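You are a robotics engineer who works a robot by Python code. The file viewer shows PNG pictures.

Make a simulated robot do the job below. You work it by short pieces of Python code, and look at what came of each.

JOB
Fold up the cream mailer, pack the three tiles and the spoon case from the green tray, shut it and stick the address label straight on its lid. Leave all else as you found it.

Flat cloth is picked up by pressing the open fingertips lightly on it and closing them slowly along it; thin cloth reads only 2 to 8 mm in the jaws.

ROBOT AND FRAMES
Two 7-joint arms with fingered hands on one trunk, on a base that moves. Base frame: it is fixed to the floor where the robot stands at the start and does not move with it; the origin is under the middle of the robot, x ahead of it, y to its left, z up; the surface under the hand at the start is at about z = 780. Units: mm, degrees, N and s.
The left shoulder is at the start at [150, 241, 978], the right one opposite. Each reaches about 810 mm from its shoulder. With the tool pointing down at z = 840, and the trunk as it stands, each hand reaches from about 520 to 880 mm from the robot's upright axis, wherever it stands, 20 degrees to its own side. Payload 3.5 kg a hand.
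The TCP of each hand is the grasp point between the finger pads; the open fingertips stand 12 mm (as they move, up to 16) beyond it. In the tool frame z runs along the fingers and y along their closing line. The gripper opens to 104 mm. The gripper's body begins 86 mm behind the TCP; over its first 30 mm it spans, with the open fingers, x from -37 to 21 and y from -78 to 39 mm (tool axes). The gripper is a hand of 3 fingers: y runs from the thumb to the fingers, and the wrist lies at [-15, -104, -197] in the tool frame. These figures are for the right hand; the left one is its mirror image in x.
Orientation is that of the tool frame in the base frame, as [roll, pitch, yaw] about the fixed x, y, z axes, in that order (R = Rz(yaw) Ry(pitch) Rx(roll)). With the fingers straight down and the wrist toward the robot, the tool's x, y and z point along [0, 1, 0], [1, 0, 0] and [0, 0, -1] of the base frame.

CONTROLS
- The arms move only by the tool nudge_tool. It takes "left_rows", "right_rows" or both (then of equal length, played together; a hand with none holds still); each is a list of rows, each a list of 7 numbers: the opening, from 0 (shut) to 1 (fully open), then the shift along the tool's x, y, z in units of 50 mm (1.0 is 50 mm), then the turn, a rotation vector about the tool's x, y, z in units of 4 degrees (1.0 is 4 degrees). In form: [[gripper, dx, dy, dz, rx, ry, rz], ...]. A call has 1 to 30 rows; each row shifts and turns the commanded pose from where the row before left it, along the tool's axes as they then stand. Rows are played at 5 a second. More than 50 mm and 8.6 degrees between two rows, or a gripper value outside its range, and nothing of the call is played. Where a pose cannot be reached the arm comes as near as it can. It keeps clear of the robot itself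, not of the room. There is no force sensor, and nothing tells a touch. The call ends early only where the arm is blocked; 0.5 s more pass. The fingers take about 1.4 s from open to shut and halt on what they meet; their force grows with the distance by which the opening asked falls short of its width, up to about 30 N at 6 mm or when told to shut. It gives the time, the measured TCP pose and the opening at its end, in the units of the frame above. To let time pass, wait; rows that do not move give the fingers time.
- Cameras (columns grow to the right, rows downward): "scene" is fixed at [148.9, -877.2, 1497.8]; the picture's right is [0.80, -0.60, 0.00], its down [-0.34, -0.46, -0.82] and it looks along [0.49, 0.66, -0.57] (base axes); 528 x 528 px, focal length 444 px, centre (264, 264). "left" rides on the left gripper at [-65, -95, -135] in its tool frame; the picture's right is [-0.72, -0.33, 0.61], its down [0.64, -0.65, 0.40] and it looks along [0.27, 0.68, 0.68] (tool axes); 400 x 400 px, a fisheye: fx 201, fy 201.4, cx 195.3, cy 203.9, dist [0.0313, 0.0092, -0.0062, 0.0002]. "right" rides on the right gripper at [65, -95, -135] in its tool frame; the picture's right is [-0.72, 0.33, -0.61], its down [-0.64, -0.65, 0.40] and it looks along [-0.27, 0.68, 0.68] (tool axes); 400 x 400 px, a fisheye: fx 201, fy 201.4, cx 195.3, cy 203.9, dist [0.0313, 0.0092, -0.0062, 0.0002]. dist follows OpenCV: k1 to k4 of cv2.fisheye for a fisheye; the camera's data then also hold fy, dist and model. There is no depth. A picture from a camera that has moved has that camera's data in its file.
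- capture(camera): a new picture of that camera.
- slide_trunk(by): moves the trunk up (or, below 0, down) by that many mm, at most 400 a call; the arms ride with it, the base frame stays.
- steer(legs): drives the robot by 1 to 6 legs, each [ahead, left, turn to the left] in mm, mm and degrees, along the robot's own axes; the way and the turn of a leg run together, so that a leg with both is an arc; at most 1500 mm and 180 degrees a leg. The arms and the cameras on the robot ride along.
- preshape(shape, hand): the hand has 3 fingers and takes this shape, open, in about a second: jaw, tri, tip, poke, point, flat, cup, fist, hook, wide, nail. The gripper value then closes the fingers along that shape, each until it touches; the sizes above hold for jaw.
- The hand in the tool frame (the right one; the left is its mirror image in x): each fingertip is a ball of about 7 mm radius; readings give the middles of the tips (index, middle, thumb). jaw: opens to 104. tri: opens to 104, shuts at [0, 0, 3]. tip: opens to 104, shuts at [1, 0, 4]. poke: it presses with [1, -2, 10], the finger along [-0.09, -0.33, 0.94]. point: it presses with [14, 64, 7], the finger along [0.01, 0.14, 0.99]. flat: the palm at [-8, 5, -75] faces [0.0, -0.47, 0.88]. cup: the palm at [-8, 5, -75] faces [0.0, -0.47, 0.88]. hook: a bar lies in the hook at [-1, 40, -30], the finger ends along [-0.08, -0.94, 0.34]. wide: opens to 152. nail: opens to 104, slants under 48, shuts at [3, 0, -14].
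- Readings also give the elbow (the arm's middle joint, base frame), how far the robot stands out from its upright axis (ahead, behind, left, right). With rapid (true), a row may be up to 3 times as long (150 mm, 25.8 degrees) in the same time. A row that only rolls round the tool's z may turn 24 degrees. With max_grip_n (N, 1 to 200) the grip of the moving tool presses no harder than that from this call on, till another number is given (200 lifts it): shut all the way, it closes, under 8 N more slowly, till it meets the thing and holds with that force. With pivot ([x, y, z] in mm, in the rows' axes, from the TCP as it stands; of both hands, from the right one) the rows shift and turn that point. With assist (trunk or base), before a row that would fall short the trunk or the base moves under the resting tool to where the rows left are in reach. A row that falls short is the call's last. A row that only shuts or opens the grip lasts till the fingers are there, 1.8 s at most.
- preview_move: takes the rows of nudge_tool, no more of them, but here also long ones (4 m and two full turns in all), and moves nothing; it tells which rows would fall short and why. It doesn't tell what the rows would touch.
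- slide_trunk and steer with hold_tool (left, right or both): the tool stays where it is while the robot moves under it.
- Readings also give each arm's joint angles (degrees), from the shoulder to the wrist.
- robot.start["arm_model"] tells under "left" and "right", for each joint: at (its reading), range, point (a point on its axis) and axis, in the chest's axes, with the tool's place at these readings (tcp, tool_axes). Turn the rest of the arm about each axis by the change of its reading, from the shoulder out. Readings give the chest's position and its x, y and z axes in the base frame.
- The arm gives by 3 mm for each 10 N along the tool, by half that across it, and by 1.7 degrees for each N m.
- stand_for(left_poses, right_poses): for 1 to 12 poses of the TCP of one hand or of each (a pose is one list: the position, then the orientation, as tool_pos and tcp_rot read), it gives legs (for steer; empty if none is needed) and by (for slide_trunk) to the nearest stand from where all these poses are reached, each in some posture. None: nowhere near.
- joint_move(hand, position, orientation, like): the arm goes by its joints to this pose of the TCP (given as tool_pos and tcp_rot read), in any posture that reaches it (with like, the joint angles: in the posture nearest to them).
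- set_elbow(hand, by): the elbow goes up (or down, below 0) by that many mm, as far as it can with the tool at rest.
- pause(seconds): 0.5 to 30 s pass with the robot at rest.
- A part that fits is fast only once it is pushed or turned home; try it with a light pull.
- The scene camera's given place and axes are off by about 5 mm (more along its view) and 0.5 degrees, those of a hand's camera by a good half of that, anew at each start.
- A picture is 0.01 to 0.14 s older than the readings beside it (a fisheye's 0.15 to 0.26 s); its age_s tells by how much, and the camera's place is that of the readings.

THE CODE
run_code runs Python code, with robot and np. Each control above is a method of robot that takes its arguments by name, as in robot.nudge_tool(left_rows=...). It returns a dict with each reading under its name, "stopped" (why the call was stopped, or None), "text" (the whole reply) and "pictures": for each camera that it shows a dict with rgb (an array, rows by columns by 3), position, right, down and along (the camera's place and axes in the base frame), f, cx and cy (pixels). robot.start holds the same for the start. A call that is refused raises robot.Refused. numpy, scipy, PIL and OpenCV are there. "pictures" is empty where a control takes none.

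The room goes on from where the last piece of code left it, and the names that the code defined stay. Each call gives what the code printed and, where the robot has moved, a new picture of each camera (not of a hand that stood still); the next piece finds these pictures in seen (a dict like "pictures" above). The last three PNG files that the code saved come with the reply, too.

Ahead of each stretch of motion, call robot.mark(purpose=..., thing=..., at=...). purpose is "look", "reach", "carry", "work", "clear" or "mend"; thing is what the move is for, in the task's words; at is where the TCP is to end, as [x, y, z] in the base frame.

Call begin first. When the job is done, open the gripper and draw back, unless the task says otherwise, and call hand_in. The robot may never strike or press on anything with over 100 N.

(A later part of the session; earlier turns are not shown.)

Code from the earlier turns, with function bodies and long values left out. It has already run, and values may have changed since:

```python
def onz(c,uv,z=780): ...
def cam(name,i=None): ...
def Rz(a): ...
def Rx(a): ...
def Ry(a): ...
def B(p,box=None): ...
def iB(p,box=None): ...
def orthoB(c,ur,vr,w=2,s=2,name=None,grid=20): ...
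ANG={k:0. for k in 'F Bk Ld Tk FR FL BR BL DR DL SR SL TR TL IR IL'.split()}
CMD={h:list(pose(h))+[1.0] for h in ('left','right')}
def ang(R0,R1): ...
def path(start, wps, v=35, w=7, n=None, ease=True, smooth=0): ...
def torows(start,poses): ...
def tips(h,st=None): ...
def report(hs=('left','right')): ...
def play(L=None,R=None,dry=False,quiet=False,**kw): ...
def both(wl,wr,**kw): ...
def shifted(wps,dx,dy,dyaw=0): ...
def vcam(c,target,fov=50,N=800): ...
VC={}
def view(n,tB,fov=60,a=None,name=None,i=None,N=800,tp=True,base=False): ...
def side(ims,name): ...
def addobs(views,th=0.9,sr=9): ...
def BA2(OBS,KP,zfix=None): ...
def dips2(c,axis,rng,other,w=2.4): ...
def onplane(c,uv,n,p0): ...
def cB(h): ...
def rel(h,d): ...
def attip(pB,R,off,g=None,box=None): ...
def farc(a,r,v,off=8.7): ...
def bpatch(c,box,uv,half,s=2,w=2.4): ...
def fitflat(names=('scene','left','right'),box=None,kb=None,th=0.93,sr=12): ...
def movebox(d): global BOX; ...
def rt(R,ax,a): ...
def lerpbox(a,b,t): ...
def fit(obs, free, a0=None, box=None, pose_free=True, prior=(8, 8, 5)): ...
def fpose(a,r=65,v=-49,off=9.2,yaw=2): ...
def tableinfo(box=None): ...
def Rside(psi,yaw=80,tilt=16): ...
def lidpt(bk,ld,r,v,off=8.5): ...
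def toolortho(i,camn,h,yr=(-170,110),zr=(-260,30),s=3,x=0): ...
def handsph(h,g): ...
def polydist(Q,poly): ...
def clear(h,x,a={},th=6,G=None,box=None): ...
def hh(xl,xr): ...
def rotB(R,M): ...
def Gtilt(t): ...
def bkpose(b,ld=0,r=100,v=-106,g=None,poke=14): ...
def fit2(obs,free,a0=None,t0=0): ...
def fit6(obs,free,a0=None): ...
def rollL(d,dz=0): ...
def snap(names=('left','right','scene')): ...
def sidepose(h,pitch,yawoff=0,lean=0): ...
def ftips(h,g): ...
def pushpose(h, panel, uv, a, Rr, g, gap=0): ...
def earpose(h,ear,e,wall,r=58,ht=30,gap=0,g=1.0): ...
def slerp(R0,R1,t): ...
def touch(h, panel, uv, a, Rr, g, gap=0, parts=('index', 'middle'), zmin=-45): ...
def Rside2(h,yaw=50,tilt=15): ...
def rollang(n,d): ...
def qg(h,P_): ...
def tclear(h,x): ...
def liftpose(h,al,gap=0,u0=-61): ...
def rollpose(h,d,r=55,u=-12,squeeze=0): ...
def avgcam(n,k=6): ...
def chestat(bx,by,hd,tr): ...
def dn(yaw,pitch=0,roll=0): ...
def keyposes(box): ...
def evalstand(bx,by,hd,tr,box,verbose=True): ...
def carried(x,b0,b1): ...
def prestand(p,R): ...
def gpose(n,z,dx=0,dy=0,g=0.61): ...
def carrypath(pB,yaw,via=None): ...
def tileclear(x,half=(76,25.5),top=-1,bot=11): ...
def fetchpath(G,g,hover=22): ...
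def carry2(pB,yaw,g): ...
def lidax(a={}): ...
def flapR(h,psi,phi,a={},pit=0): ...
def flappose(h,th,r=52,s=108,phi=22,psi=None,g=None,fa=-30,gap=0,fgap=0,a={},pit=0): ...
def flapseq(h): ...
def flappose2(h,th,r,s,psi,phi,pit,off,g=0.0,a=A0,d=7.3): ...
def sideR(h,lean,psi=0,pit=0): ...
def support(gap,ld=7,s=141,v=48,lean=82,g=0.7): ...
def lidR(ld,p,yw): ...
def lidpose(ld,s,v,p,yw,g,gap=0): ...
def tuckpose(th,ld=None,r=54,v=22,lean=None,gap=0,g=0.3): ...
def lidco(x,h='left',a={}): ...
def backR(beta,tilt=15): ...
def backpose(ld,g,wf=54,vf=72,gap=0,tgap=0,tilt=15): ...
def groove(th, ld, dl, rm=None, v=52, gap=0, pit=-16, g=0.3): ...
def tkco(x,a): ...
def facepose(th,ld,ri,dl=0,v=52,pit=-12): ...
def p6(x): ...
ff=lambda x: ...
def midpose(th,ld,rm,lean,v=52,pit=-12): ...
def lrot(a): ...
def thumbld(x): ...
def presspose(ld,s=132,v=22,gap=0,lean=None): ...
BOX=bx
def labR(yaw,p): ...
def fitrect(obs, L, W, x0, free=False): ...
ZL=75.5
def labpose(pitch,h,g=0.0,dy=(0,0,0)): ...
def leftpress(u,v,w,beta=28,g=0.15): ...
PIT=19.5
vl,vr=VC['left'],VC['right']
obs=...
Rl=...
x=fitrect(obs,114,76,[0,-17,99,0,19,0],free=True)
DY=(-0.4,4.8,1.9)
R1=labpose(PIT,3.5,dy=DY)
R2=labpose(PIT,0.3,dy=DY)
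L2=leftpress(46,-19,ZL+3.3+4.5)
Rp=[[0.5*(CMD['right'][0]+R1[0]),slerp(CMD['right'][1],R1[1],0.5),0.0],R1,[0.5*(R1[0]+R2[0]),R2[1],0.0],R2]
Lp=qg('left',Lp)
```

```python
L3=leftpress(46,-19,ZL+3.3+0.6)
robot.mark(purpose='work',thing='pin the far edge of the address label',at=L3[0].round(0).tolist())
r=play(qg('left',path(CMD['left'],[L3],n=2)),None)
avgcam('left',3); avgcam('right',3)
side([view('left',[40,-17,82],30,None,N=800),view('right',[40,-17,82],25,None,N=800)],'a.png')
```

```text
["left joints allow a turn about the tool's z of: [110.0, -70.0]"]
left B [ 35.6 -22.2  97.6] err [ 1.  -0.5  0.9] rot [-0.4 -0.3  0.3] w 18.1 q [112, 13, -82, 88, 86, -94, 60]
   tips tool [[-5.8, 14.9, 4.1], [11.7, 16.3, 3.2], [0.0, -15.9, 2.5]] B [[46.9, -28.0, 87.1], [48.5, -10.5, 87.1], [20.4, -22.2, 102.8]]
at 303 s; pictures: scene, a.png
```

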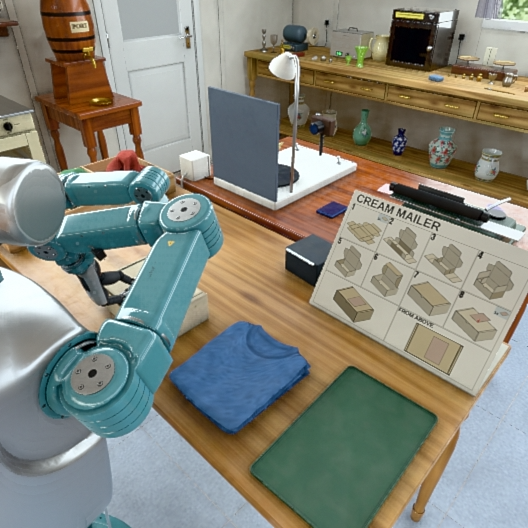

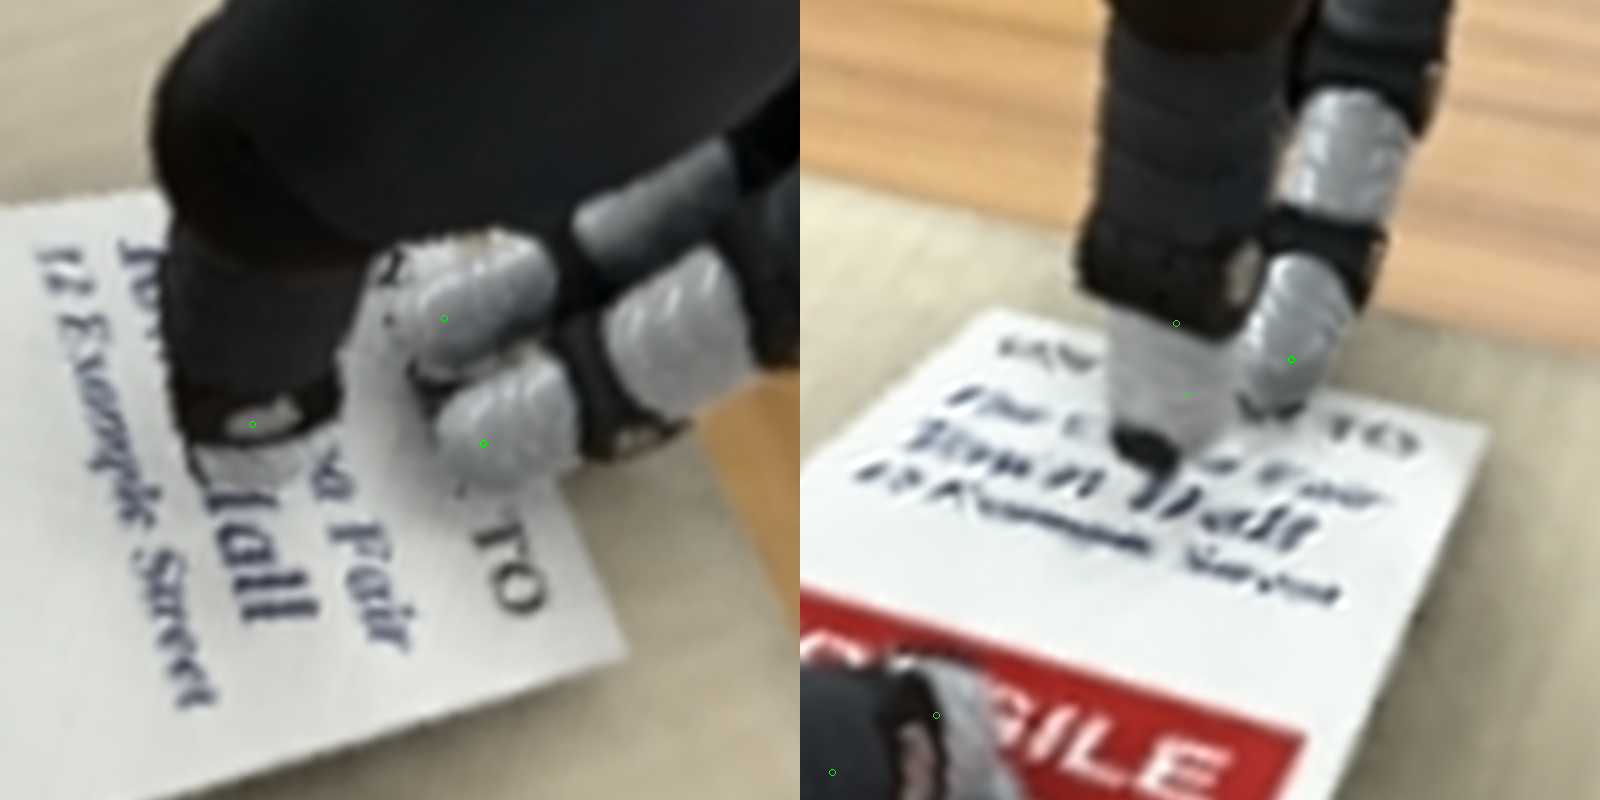

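```python
p0,R0,_=CMD['right']; zt=R0[:,2]
Rp=[[p0,R0,0.11]]+[[p0-zt*d,R0,0.11] for d in (5,13,22,32,44,54)]
pl,Rl_,gl=CMD['left']
Lp=[[pl+np.array([0,0,-d]),Rl_,gl] for d in (0,0.3,0.8,1.5,2.2,2.7,2.7)]
print([clear('right',x,ANG,8) for x in Rp])
r=play(Lp,Rp,dry=True)
if 'every row is in reach' in r['text']:
    robot.mark(purpose='clear',thing='address label',at=Rp[-1][0].round(0).tolist())
    r=play(None,Rp[:1],quiet=True)
    r=play(Lp[1:],Rp[1:])
    avgcam('left',4); avgcam('right',4)
    side([view('left',[0,-17,80],60,None,N=800),view('right',[0,-17,80],50,None,N=800)],'a.png')
    side([orthoB(cam('left'),(-100,100),(-130,130),ZL,3),orthoB(cam('right'),(-100,100),(-130,130),ZL,3)],'b.png')
```

```text
['F:middle[z-29]3 Ld:middle[z-19]4 Tk:middle[z-24]6', 'F:middle[z-24]6 Ld:middle[z-19]7', '', '', '', '', '']
preview 7 rows: every row is in reach
left fingertips at the last pose, as now bent (base frame): [[481.0, -69.0, 864.0], [479.0, -52.0, 864.0], [454.0, -68.0, 880.0]]
right fingertips at the last pose, as now bent (base frame): [[342.0, -89.0, 910.0], [338.0, -73.0, 909.0], [344.0, -83.0, 918.0]]
["right joints allow a turn about the tool's z of: [70.0, -50.0]"]
["left joints allow a turn about the tool's z of: [110.0, -70.0]", "right joints allow a turn about the tool's z of: [40.0, -30.0]"]
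left B [ 36.2 -22.   93.6] err [ 1.5 -0.2 -0.4] rot [-0.2 -0.2  0.2] w 19.1 q [111, 13, -82, 88, 85, -94, 60]
   tips tool [[-5.6, 15.6, 2.9], [11.7, 16.3, 3.2], [0.1, -17.2, 2.7]] B [[48.6, -27.5, 83.8], [49.0, -10.2, 83.1], [19.7, -21.9, 99.2]]
right B [-94.4 -17.  134.8] err [1.2 2.2 1.2] rot [ 0.1  0.1 -0.1] w 11.2 q [130, -13, -90, 112, 91, -100, -43]
   tips tool [[6.4, 12.9, 4.2], [-11.1, 12.3, 4.9], [0.5, -14.7, 3.2]] B [[-95.9, -23.9, 121.6], [-95.1, -6.3, 121.2], [-85.4, -17.0, 146.8]]
at 306 s; pictures: scene, right, left, a.png, b.png
```

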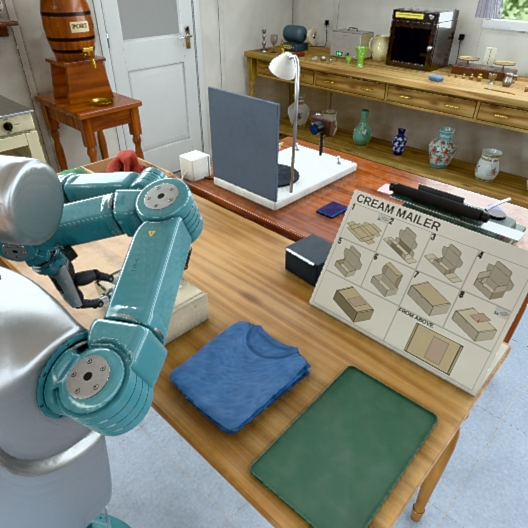

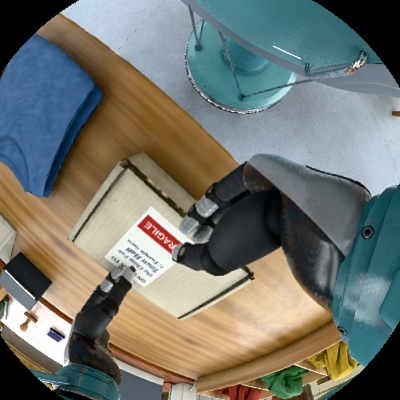

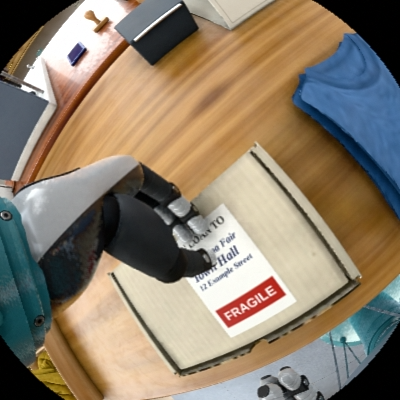

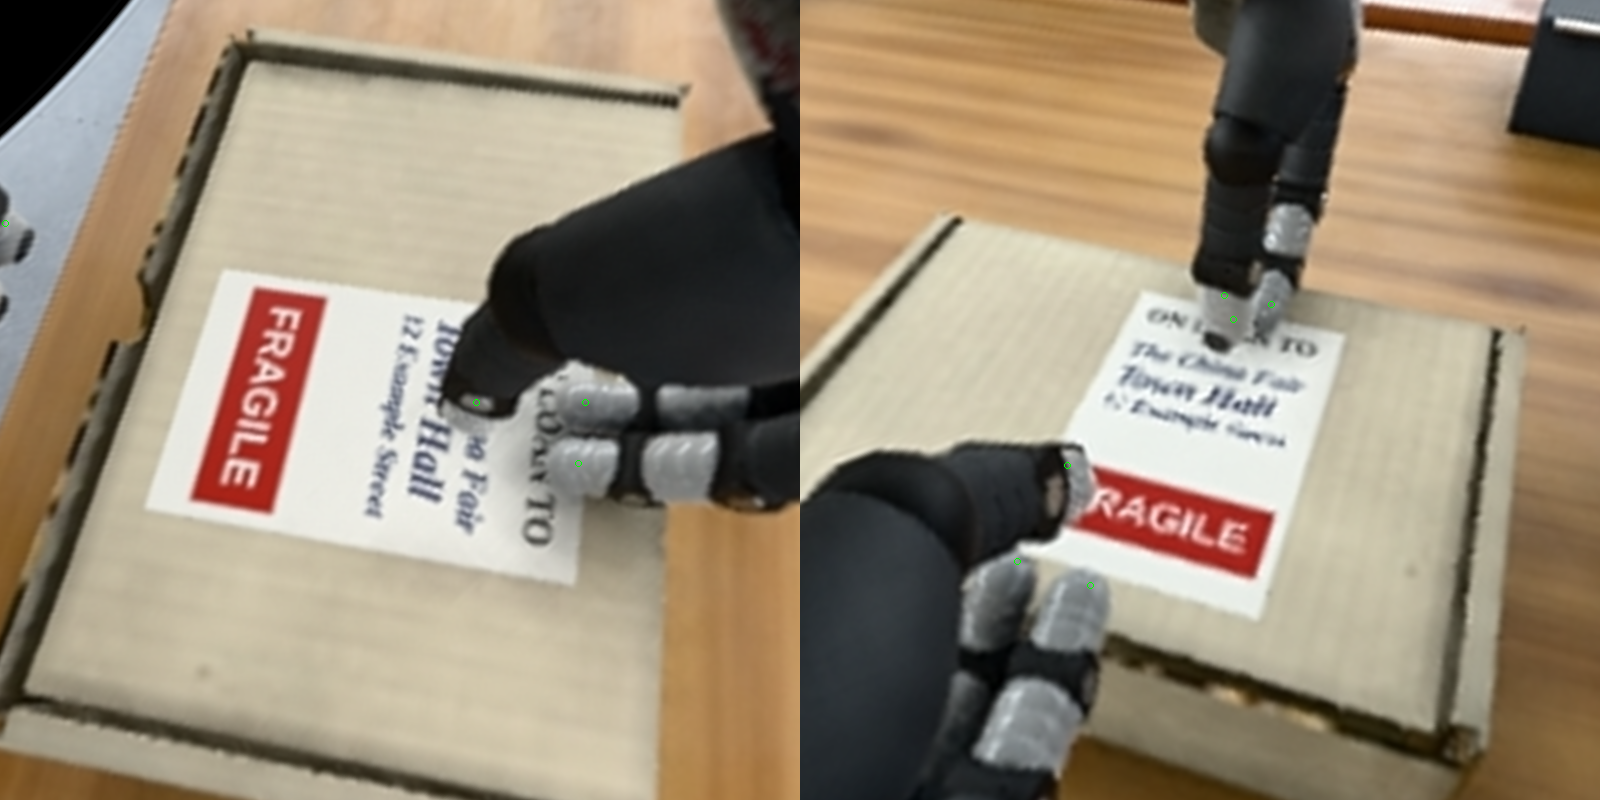

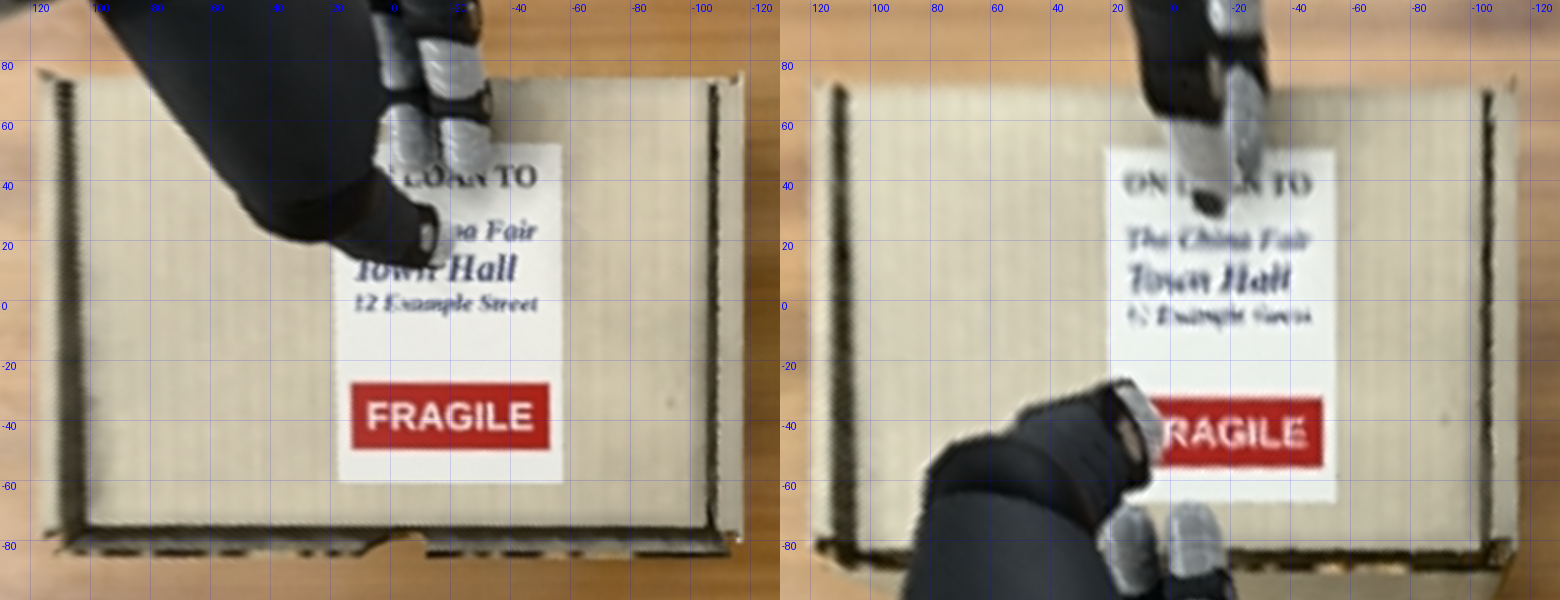

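```python
p0,R0,g0=CMD['right']
RP=[B([-115,-135,190]),Rz(8)@R0,0.9]
Rp=path(CMD['right'],[(B([-112,-70,168]),slerp(R0,RP[1],0.5),0.5),RP],n=8,smooth=1)
Rp=qg('right',Rp)
ws=lambda u: 76.4-(49-u)*0.027
Lp=[leftpress(45,-19,ws(45)+6),leftpress(35,-19,ws(35)+10),leftpress(16,-19,ws(16)+11),leftpress(0,-19,ws(0)+8),leftpress(-5,-19,ws(-5)+4),leftpress(-5,-19,ws(-5)+1),leftpress(-5,-19,ws(-5)-1.2),leftpress(-5,-19,ws(-5)-1.2)]
print([hh(a,b) for a,b in zip(Lp,Rp)], hh(leftpress(-52,-45,74),RP))
r=play(Lp,Rp,dry=True)
```

```text
['thumb-thumb 91', 'thumb-thumb 86', 'thumb-thumb 76', 'cam-thumb 71', 'cam-thumb 57', 'cam-thumb 49', 'cam-thumb 46', 'cam-thumb 49'] cam-thumb 7
preview 8 rows: right hand would fall short: row 6, 7, 8 (row 6: the arm would meet the robot's body; short by 18.0 mm and 1.0 degrees; the last pose is in reach with the trunk moved by 50.0 mm; with assist the robot looks for a place from which the rows are in reach)
left fingertips at the last pose, as now bent (base frame): [[432.0, -77.0, 861.0], [429.0, -61.0, 861.0], [402.0, -76.0, 877.0]]
right fingertips at the last pose, as now bent (base frame): [[341.0, -207.0, 958.0], [334.0, -191.0, 957.0], [348.0, -197.0, 982.0]]
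at 306 s; pictures: scene
```

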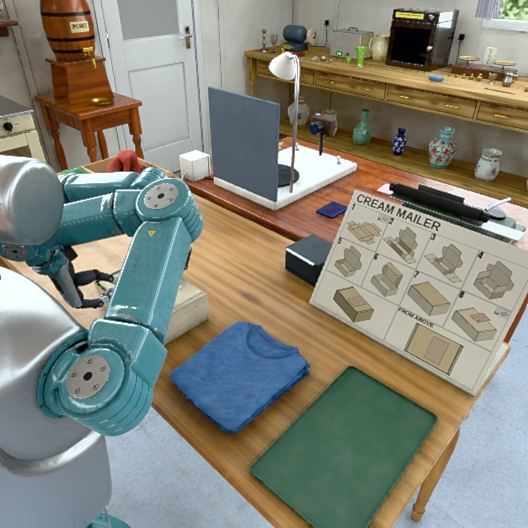

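```python
for pB,yw,pt in (([-60,-230,175],15,10),([-70,-220,165],20,0),([-50,-250,170],20,15)):
    RP=[B(pB),Rz(yw)@Rz(BOX['yaw'])@Ry(pt)@Rz(-BOX['yaw'])@R0,0.9]
    Rp=qg('right',path(CMD['right'],[(B([-98,-110,158]),slerp(R0,RP[1],0.45),0.45),RP],n=9,smooth=1))
    Lq=Lp+[Lp[-1]]
    print([hh(a,b) for a,b in zip(Lq,Rp)], hh(leftpress(-52,-45,74),RP),[clear('right',x,ANG,20) for x in Rp])
    print(max(np.linalg.norm(a[0]-b[0]) for a,b in zip(Rp,Rp[1:])))
    r=play(Lq,Rp,dry=True)
```

```text
['thumb-thumb 89', 'thumb-thumb 84', 'thumb-thumb 79', 'cam-thumb 67', 'cam-thumb 61', 'cam-thumb 69', 'cam-thumb 84', 'cam-thumb 102', 'cam-thumb 116'] cam-palm2 91 ['', '', '', '', '', '', '', '', '']
27.6612658008425
preview 9 rows: right hand would fall short: row 7, 8, 9 (row 7: joint 4 at its end (1 is at the shoulder); short by 15.0 mm and 1.0 degrees; the last pose is in reach with the trunk moved by -100.0 mm; with assist the robot looks for a place from which the rows are in reach)
left fingertips at the last pose, as now bent (base frame): [[432.0, -77.0, 861.0], [429.0, -61.0, 861.0], [402.0, -76.0, 877.0]]
right fingertips at the last pose, as now bent (base frame): [[410.0, -292.0, 944.0], [401.0, -277.0, 943.0], [419.0, -280.0, 965.0]]
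['thumb-thumb 89', 'thumb-thumb 84', 'thumb-thumb 78', 'cam-thumb 71', 'cam-thumb 64', 'cam-thumb 71', 'cam-thumb 84', 'cam-thumb 98', 'cam-thumb 109'] cam-thumb 88 ['', '', '', '', '', '', '', '', '']
25.999715984706516
preview 9 rows: right hand would fall short: row 6, 7, 8, 9 (row 6: joint 4 at its end (1 is at the shoulder); short by 14.0 mm and 1.0 degrees; the last pose is in reach with the trunk moved by 250.0 mm; with assist the robot looks for a place from which the rows are in reach)
left fingertips at the last pose, as now bent (base frame): [[432.0, -77.0, 861.0], [429.0, -61.0, 861.0], [402.0, -76.0, 877.0]]
right fingertips at the last pose, as now bent (base frame): [[401.0, -283.0, 933.0], [391.0, -269.0, 932.0], [406.0, -272.0, 957.0]]
['thumb-thumb 89', 'thumb-thumb 85', 'thumb-thumb 82', 'cam-thumb 65', 'cam-thumb 64', 'cam-thumb 77', 'cam-thumb 97', 'cam-thumb 118', 'cam-thumb 134'] cam-wrist 105 ['', '', '', '', '', '', '', '', '']
30.34500861220844
preview 9 rows: right hand would fall short: row 7, 8, 9 (row 7: joint 4 at its end (1 is at the shoulder); short by 21.0 mm and 2.0 degrees; the last pose is in reach with the trunk moved by -50.0 mm; with assist the robot looks for a place from which the rows are in reach)
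left fingertips at the last pose, as now bent (base frame): [[432.0, -77.0, 861.0], [429.0, -61.0, 861.0], [402.0, -76.0, 877.0]]
right fingertips at the last pose, as now bent (base frame): [[423.0, -311.0, 939.0], [413.0, -297.0, 938.0], [433.0, -297.0, 959.0]]
at 306 s; pictures: scene
```

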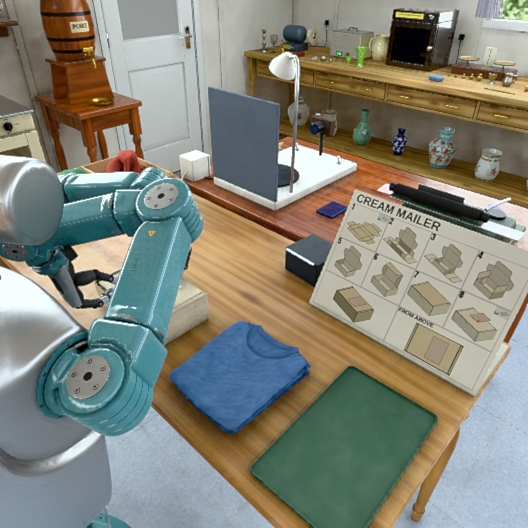

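```python
cands={}
for k,(pB,yw,pt,mid) in enumerate((([-30,-240,150],20,35,[-85,-120,145]),([-10,-250,160],25,30,[-80,-130,150]),([-50,-230,135],20,40,[-90,-115,140]))):
    RP=[B(pB),Rz(yw)@Rz(BOX['yaw'])@Ry(pt)@Rz(-BOX['yaw'])@R0,0.9]
    Rp=qg('right',path(CMD['right'],[(B(mid),slerp(R0,RP[1],0.5),0.45),RP],n=10,smooth=1))
    Lq=[leftpress(45,-19,ws(45)+5),leftpress(38,-19,ws(38)+9),leftpress(27,-19,ws(27)+11),leftpress(14,-19,ws(14)+11),leftpress(2,-19,ws(2)+9),leftpress(-4,-19,ws(-5)+6),leftpress(-5,-19,ws(-5)+3),leftpress(-5,-19,ws(-5)+0.5),leftpress(-5,-19,ws(-5)-1.2),leftpress(-5,-19,ws(-5)-1.2)]
    print([hh(a,b) for a,b in zip(Lq,Rp)], hh(leftpress(-52,-45,74),RP),[clear('right',x,ANG,25) for x in Rp])
    print(max(np.linalg.norm(a[0]-b[0]) for a,b in zip(Rp,Rp[1:])),max(ang(a[1],b[1]) for a,b in zip(Rp,Rp[1:])))
    r=play(Lq,Rp,dry=True); cands[k]=Rp
```

```text
['thumb-thumb 86', 'thumb-thumb 79', 'thumb-thumb 76', 'cam-thumb 78', 'cam-thumb 67', 'cam-wrist 58', 'cam-wrist 61', 'cam-wrist 73', 'cam-wrist 87', 'cam-wrist 99'] cam-wrist 76 ['', '', '', '', '', '', '', '', '', '']
26.04063343327007 5.112451916741553
preview 10 rows: every row is in reach
left fingertips at the last pose, as now bent (base frame): [[432.0, -77.0, 861.0], [429.0, -61.0, 861.0], [402.0, -76.0, 877.0]]
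right fingertips at the last pose, as now bent (base frame): [[437.0, -299.0, 921.0], [427.0, -286.0, 921.0], [453.0, -283.0, 935.0]]
['thumb-thumb 86', 'thumb-thumb 79', 'thumb-thumb 78', 'cam-thumb 76', 'cam-thumb 67', 'cam-wrist 67', 'cam-wrist 73', 'cam-wrist 87', 'cam-wrist 104', 'cam-wrist 118'] cam-wrist 97 ['', '', '', '', '', '', '', '', '', '']
28.07275324632923 4.812044985719199
preview 10 rows: every row is in reach
left fingertips at the last pose, as now bent (base frame): [[432.0, -77.0, 861.0], [429.0, -61.0, 861.0], [402.0, -76.0, 877.0]]
right fingertips at the last pose, as now bent (base frame): [[460.0, -306.0, 930.0], [449.0, -293.0, 930.0], [473.0, -288.0, 946.0]]
['thumb-thumb 86', 'thumb-thumb 79', 'thumb-thumb 74', 'thumb-thumb 75', 'cam-wrist 69', 'cam-wrist 55', 'cam-wrist 53', 'cam-wrist 60', 'cam-wrist 71', 'cam-wrist 82'] cam-wrist 57 ['', '', '', '', '', '', '', '', '', '']
25.911588727335968 5.182317745467205
preview 10 rows: every row is in reach
left fingertips at the last pose, as now bent (base frame): [[432.0, -77.0, 861.0], [429.0, -61.0, 861.0], [402.0, -76.0, 877.0]]
right fingertips at the last pose, as now bent (base frame): [[415.0, -293.0, 907.0], [405.0, -279.0, 907.0], [432.0, -276.0, 919.0]]
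at 306 s; pictures: scene
```

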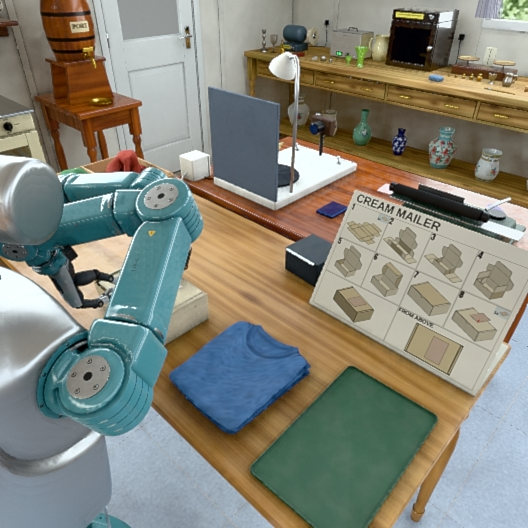

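```python
Rp=cands[1]
robot.mark(purpose='work',thing='press the address label on',at=Lq[-1][0].round(0).tolist())
r=play(Lq,Rp)
avgcam('left',4); avgcam('right',4)
side([view('left',[0,-17,80],65,None,N=800),view('right',[0,-17,70],50,None,N=800)],'a.png')
orthoB(cam('left'),(-100,100),(-130,130),ZL,3,'b.png')
```

```text
["left joints allow a turn about the tool's z of: [130.0, -100.0]", "right joints allow a turn about the tool's z of: [90.0, -60.0]"]
left B [-16.1 -21.   90.8] err [ 0.1  0.5 -0.2] rot [-0.2 -0.2  0.3] w 16.3 q [110, 18, -82, 102, 86, -95, 69]
   tips tool [[-5.7, 13.7, 3.9], [10.6, 13.5, 3.6], [0.1, -16.8, 3.0]] B [[-5.8, -26.7, 81.0], [-5.9, -10.4, 81.3], [-32.4, -21.0, 96.0]]
right B [  -9.  -248.2  159.1] err [ 0.7  1.9 -0.9] rot [-0.1  0.1 -0. ] w 94.8 q [119, 49, -75, 131, 114, -105, -106]
   tips tool [[6.1, 54.0, 4.7], [-10.7, 52.9, 3.0], [0.5, -53.9, 2.9]] B [[-42.9, -272.9, 124.2], [-50.5, -257.9, 125.8], [31.7, -227.6, 187.9]]
at 309 s; pictures: scene, right, left, a.png, b.png
```

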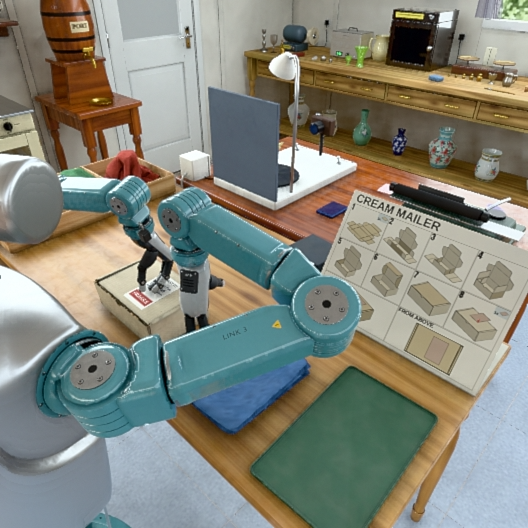

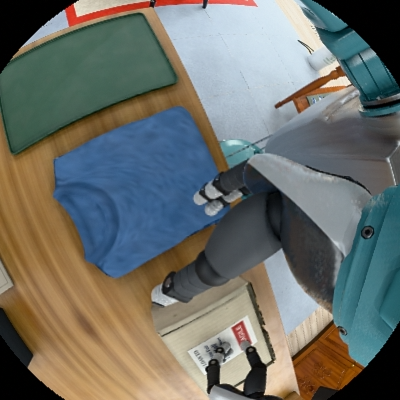

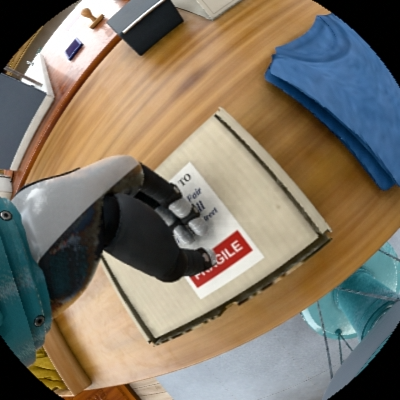

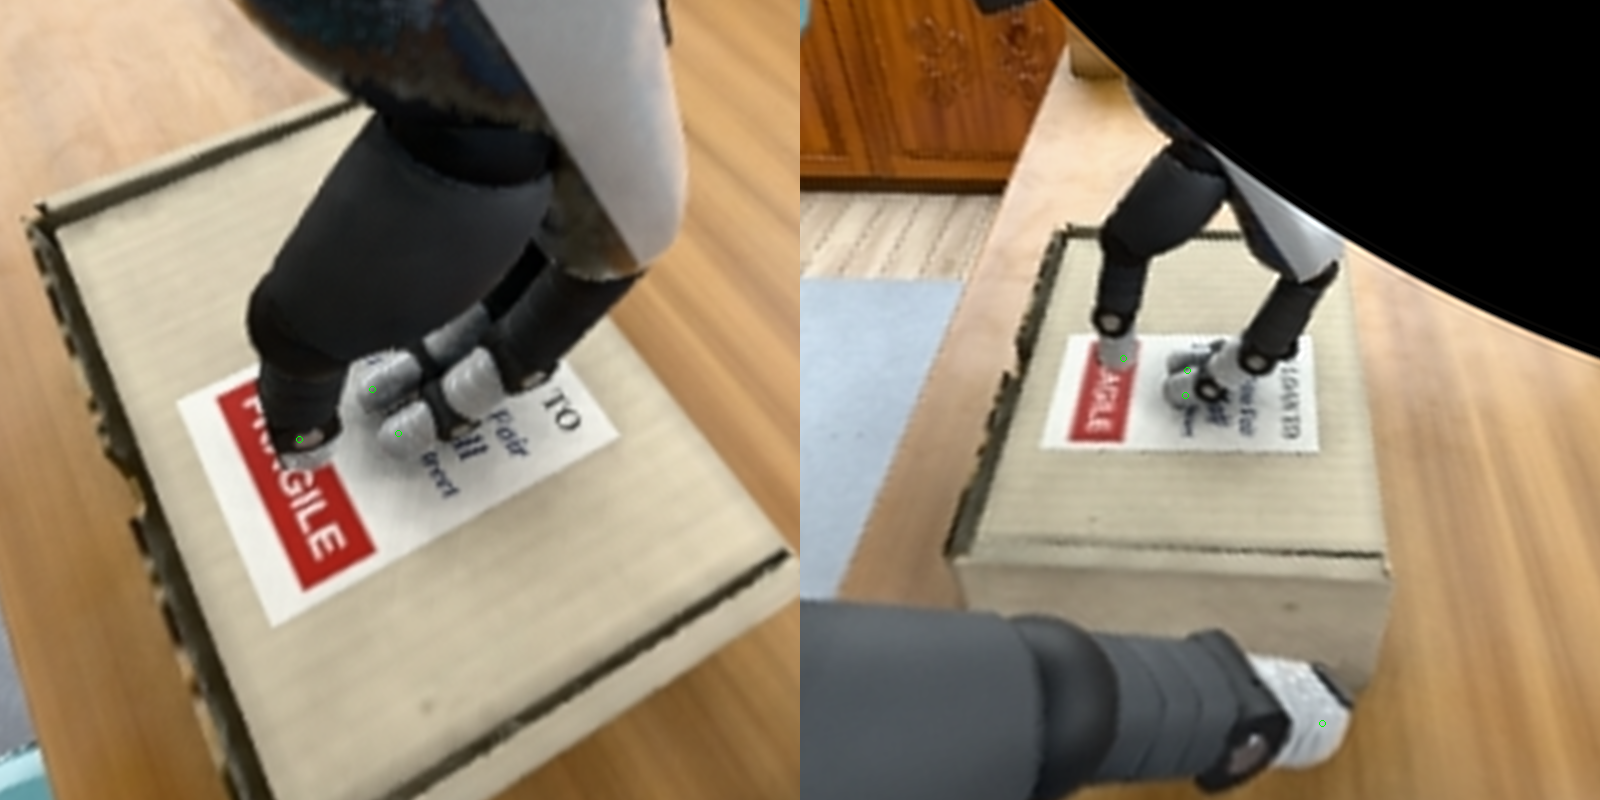

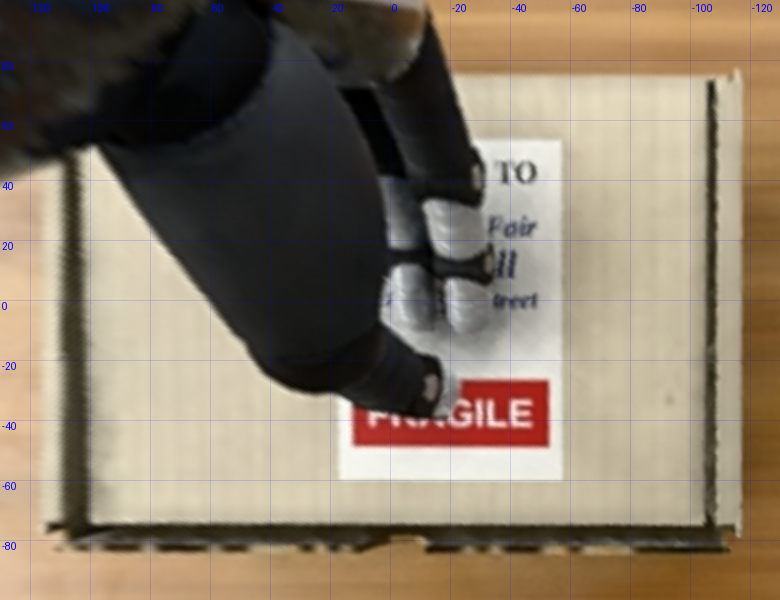

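```python
w2=lambda u: 73.75+0.042*(u+5)
P1=[leftpress(-5,-19,w2(-5)-d) for d in (1.5,2.6,2.6,2.6,2.6)]
robot.mark(purpose='work',thing='press and smooth the address label',at=leftpress(-46,-19,w2(-46))[0].round(0).tolist())
r=play(P1,None)
P2=[leftpress(-5,-19,w2(-5)-0.3)]+[leftpress(u,-19,w2(u)) for u in (-11,-21,-32,-41,-46)]
r=play(P2,None)
avgcam('left',4); avgcam('right',4)
side([view('left',[0,-17,80],65,None,N=800),view('right',[0,-17,70],50,None,N=800)],'a.png')
orthoB(cam('left'),(-100,100),(-130,130),ZL,3,'b.png')
```

```text
["left joints allow a turn about the tool's z of: [130.0, -100.0]"]
left B [-13.9 -21.2  91.1] err [2.3 0.7 2.7] rot [-0.2 -0.4  0.3] w 17.3 q [110, 18, -82, 102, 86, -95, 69]
   tips tool [[-6.4, 15.1, 3.0], [11.3, 14.0, 2.8], [0.1, -16.8, 3.0]] B [[-1.9, -27.6, 81.5], [-2.9, -9.9, 82.1], [-30.2, -21.2, 96.2]]
["left joints allow a turn about the tool's z of: [150.0, -120.0]"]
left B [-55.1 -20.8  90.8] err [2.1 1.  1.5] rot [-0.2 -0.5  0.3] w 16.9 q [109, 21, -81, 112, 86, -96, 76]
   tips tool [[-5.2, 15.3, 3.9], [11.2, 14.6, 4.7], [0.1, -16.8, 3.0]] B [[-43.3, -26.0, 80.3], [-44.4, -9.6, 79.8], [-71.4, -20.8, 95.9]]
at 312 s; pictures: scene, left, a.png, b.png
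```

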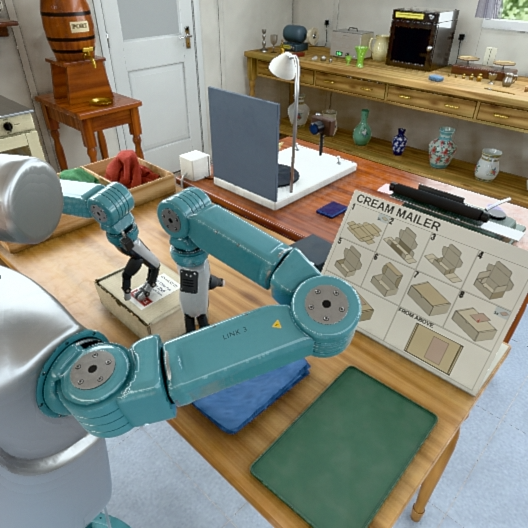

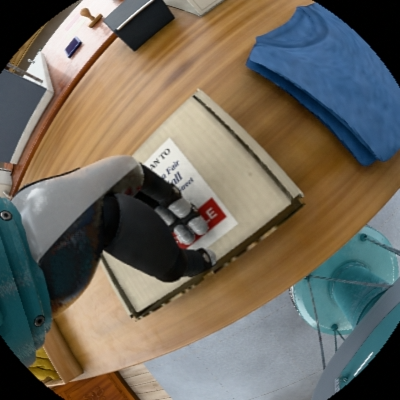

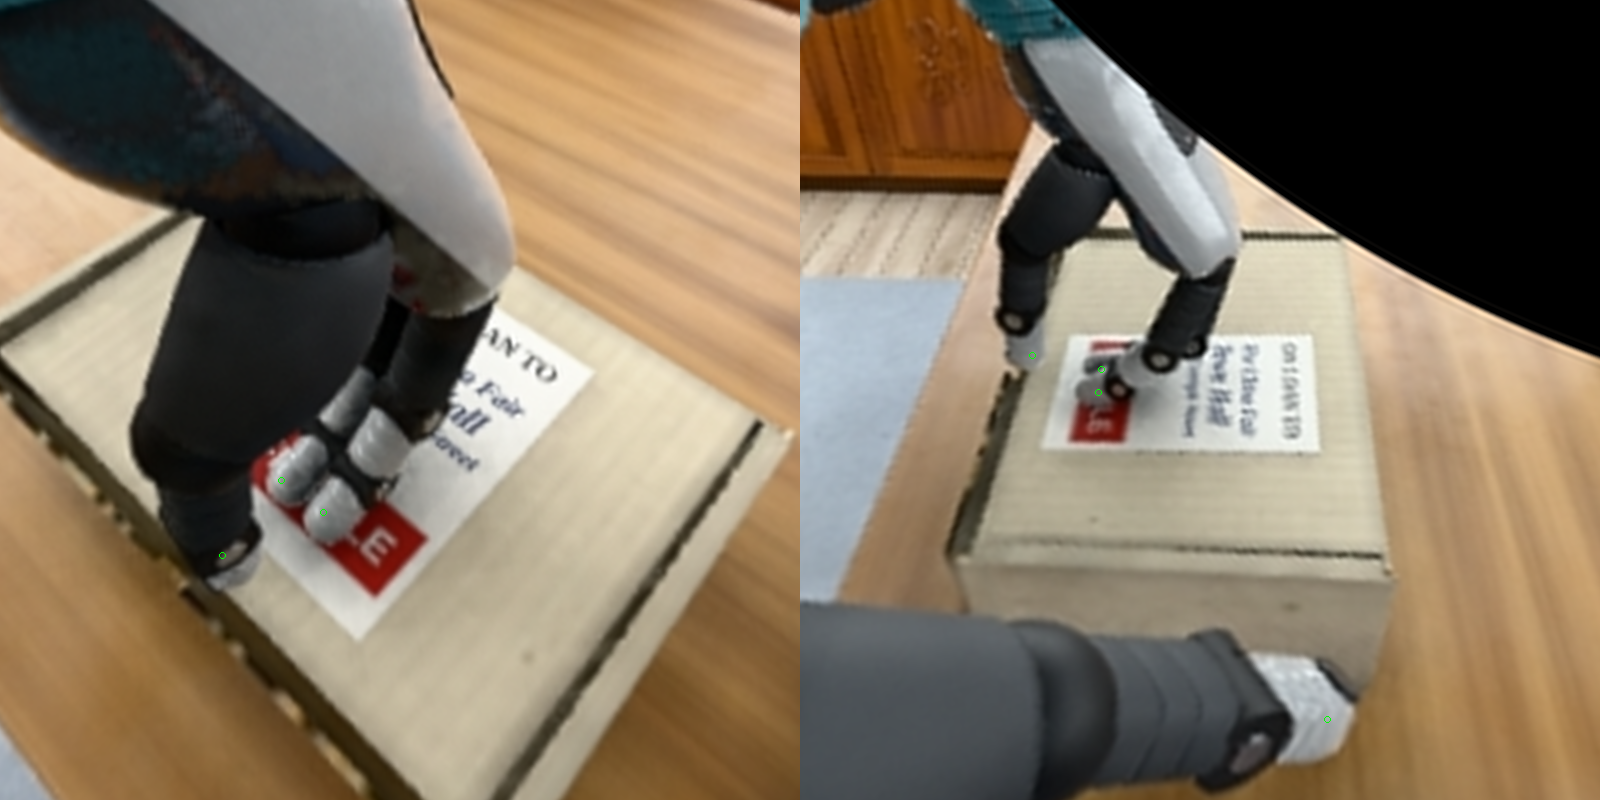

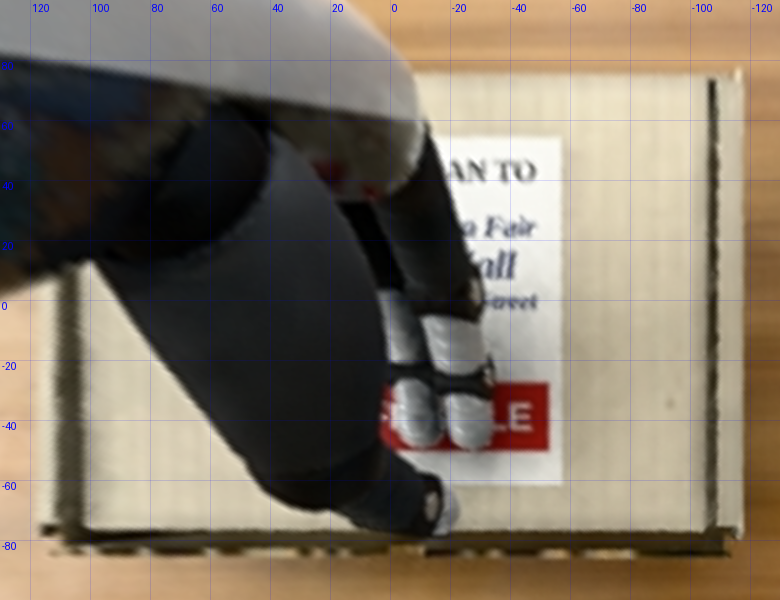

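```python
w3=lambda u: 74.3+0.036*(u+5)
loop=[(-50,-30),(-48,-41),(-28,-42),(-2,-42),(24,-42),(43,-41),(44,-19),(43,2),(24,3),(-2,3),(-28,3),(-45,3),(-51,2)]
P3=[leftpress(u,v,w3(u)) for u,v in loop]
print(hh(P3[1],CMD['right']),hh(P3[5],CMD['right']))
r=play(P3,None,dry=True)
if 'every row is in reach' in r['text']:
    robot.mark(purpose='work',thing='rub down the border of the address label',at=P3[-1][0].round(0).tolist())
    r=play(P3,None)
    avgcam('left',4); avgcam('right',4)
    side([view('left',[0,-17,80],65,None,N=800),view('right',[0,-17,70],50,None,N=800)],'a.png')
```

```text
cam-wrist 100 cam-wrist 107
preview 13 rows: every row is in reach
left fingertips at the last pose, as now bent (base frame): [[382.0, -64.0, 860.0], [379.0, -48.0, 860.0], [354.0, -63.0, 876.0]]
["left joints allow a turn about the tool's z of: [150.0, -130.0]"]
left B [-59.3  -0.9  91.4] err [3.1 0.1 1.5] rot [-0.2 -0.5  0.4] w 16.2 q [109, 25, -81, 115, 87, -96, 75]
   tips tool [[-5.2, 15.3, 3.9], [11.2, 14.6, 4.7], [0.1, -16.8, 3.0]] B [[-47.5, -6.1, 80.9], [-48.6, 10.3, 80.4], [-75.6, -0.9, 96.5]]
at 315 s; pictures: scene, left, a.png
```

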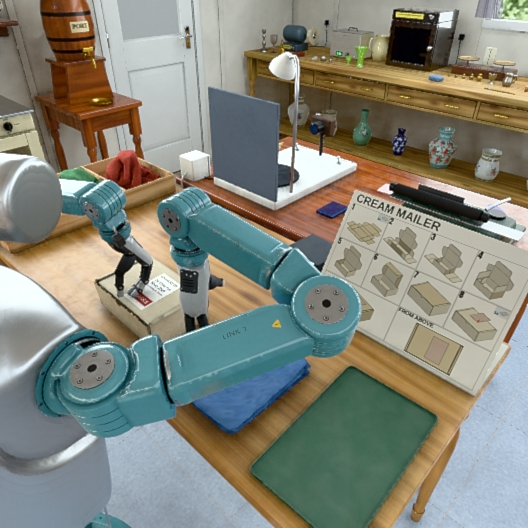

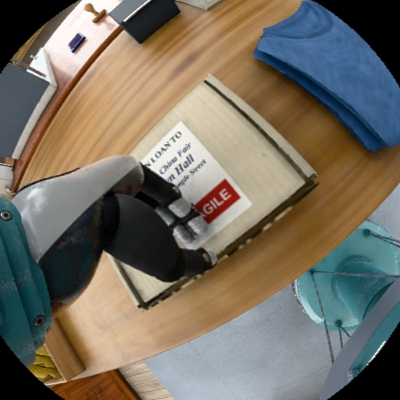

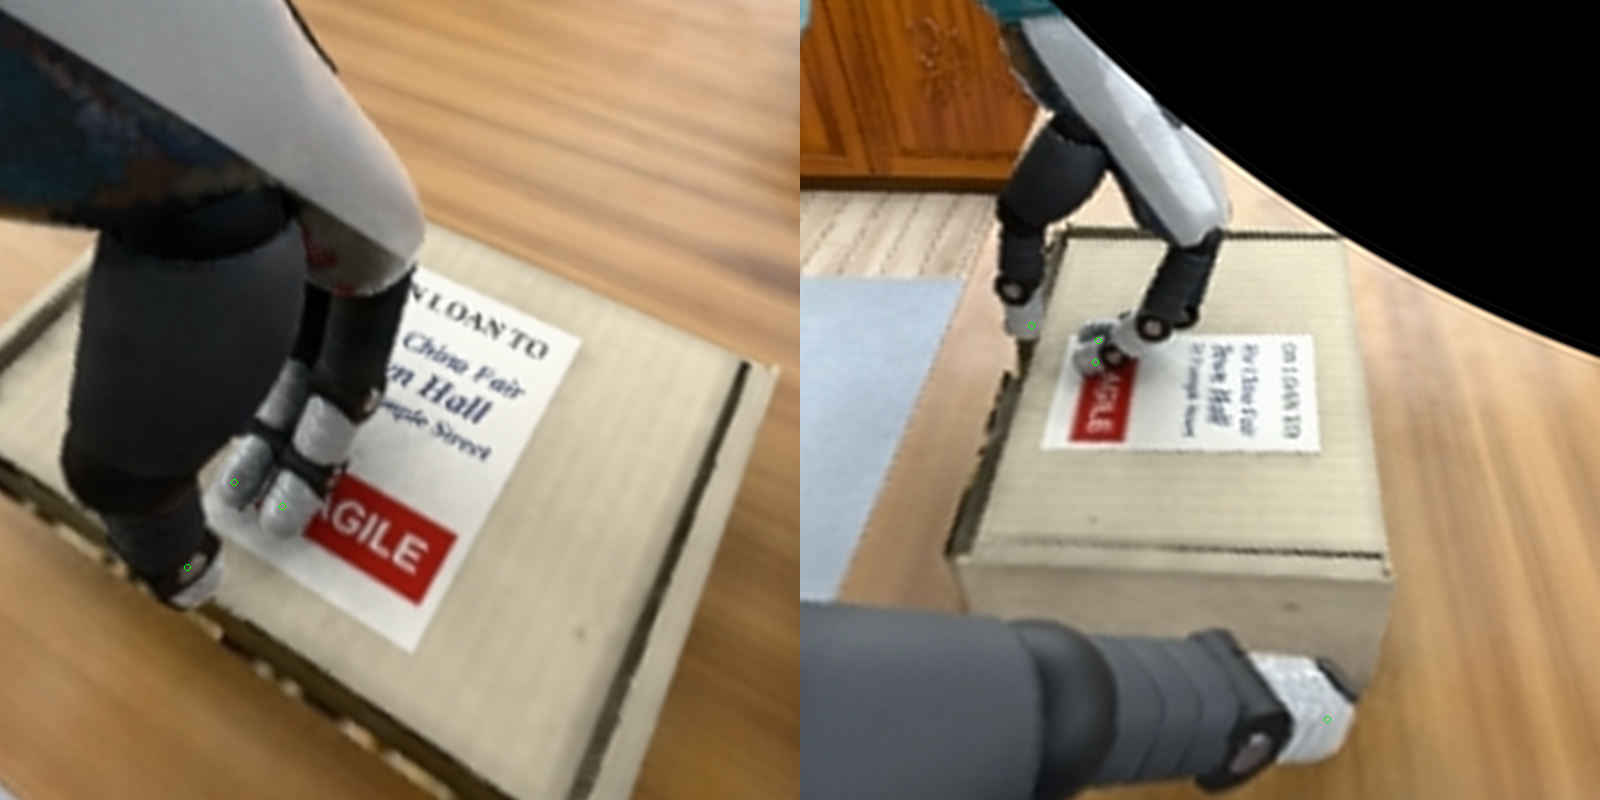

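```python
p0,R0l,g0=CMD['left']; pb=iB(p0)
LE=[B([-55,175,200]),R0l,0.9]
Lp=[[B(pb+[0,0,6]),R0l,g0],[B(pb+[0,4,22]),R0l,g0]]
Lp+=path(Lp[-1],[(B(pb+[2,45,70]),R0l,0.35),LE],v=30,smooth=1,ease=False)
Lp+=[[LE[0]+[0,0,1.0],R0l,0.9]]
Lp=qg('left',Lp)
print([clear('left',x,ANG,15) for x in Lp])
r=play(Lp,None,dry=True)
if 'every row is in reach' in r['text']:
    robot.mark(purpose='clear',thing='cream mailer',at=LE[0].round(0).tolist())
    r=play(Lp,None)
    avgcam('left',6); avgcam('right',6); avgcam('scene',6)
    side([view('left',[0,0,70],52,None,N=800),view('right',[0,-17,70],50,None,N=800)],'a.png')
    side([orthoB(cam('left'),(-100,100),(-130,130),ZL,3),orthoB(cam('right'),(-100,100),(-130,130),ZL,3)],'b.png')
    view('scene',[0,0,50],18,None,'c.png')
```

```text
['Ld:index[z4]1 Ld:middle[z4]0 Ld:thumb[z3]14', '', '', '', '', '', '', '', '', '']
preview 10 rows: every row is in reach
left fingertips at the last pose, as now bent (base frame): [[360.0, 110.0, 971.0], [357.0, 127.0, 971.0], [333.0, 111.0, 986.0]]
["left joints allow a turn about the tool's z of: [100.0, -110.0]"]
left B [-52.6 175.3 200.1] err [ 2.4  0.7 -0.9] rot [-0.2 -0.   0.2] w 93.7 q [123, 48, -77, 104, 101, -104, 44]
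   tips tool [[-6.0, 54.1, 4.1], [11.1, 53.5, 3.9], [0.4, -53.8, 3.0]] B [[-6.7, 169.3, 171.1], [-7.2, 186.4, 171.5], [-101.5, 175.6, 222.7]]
at 318 s; pictures: scene, left, a.png, b.png, c.png
```

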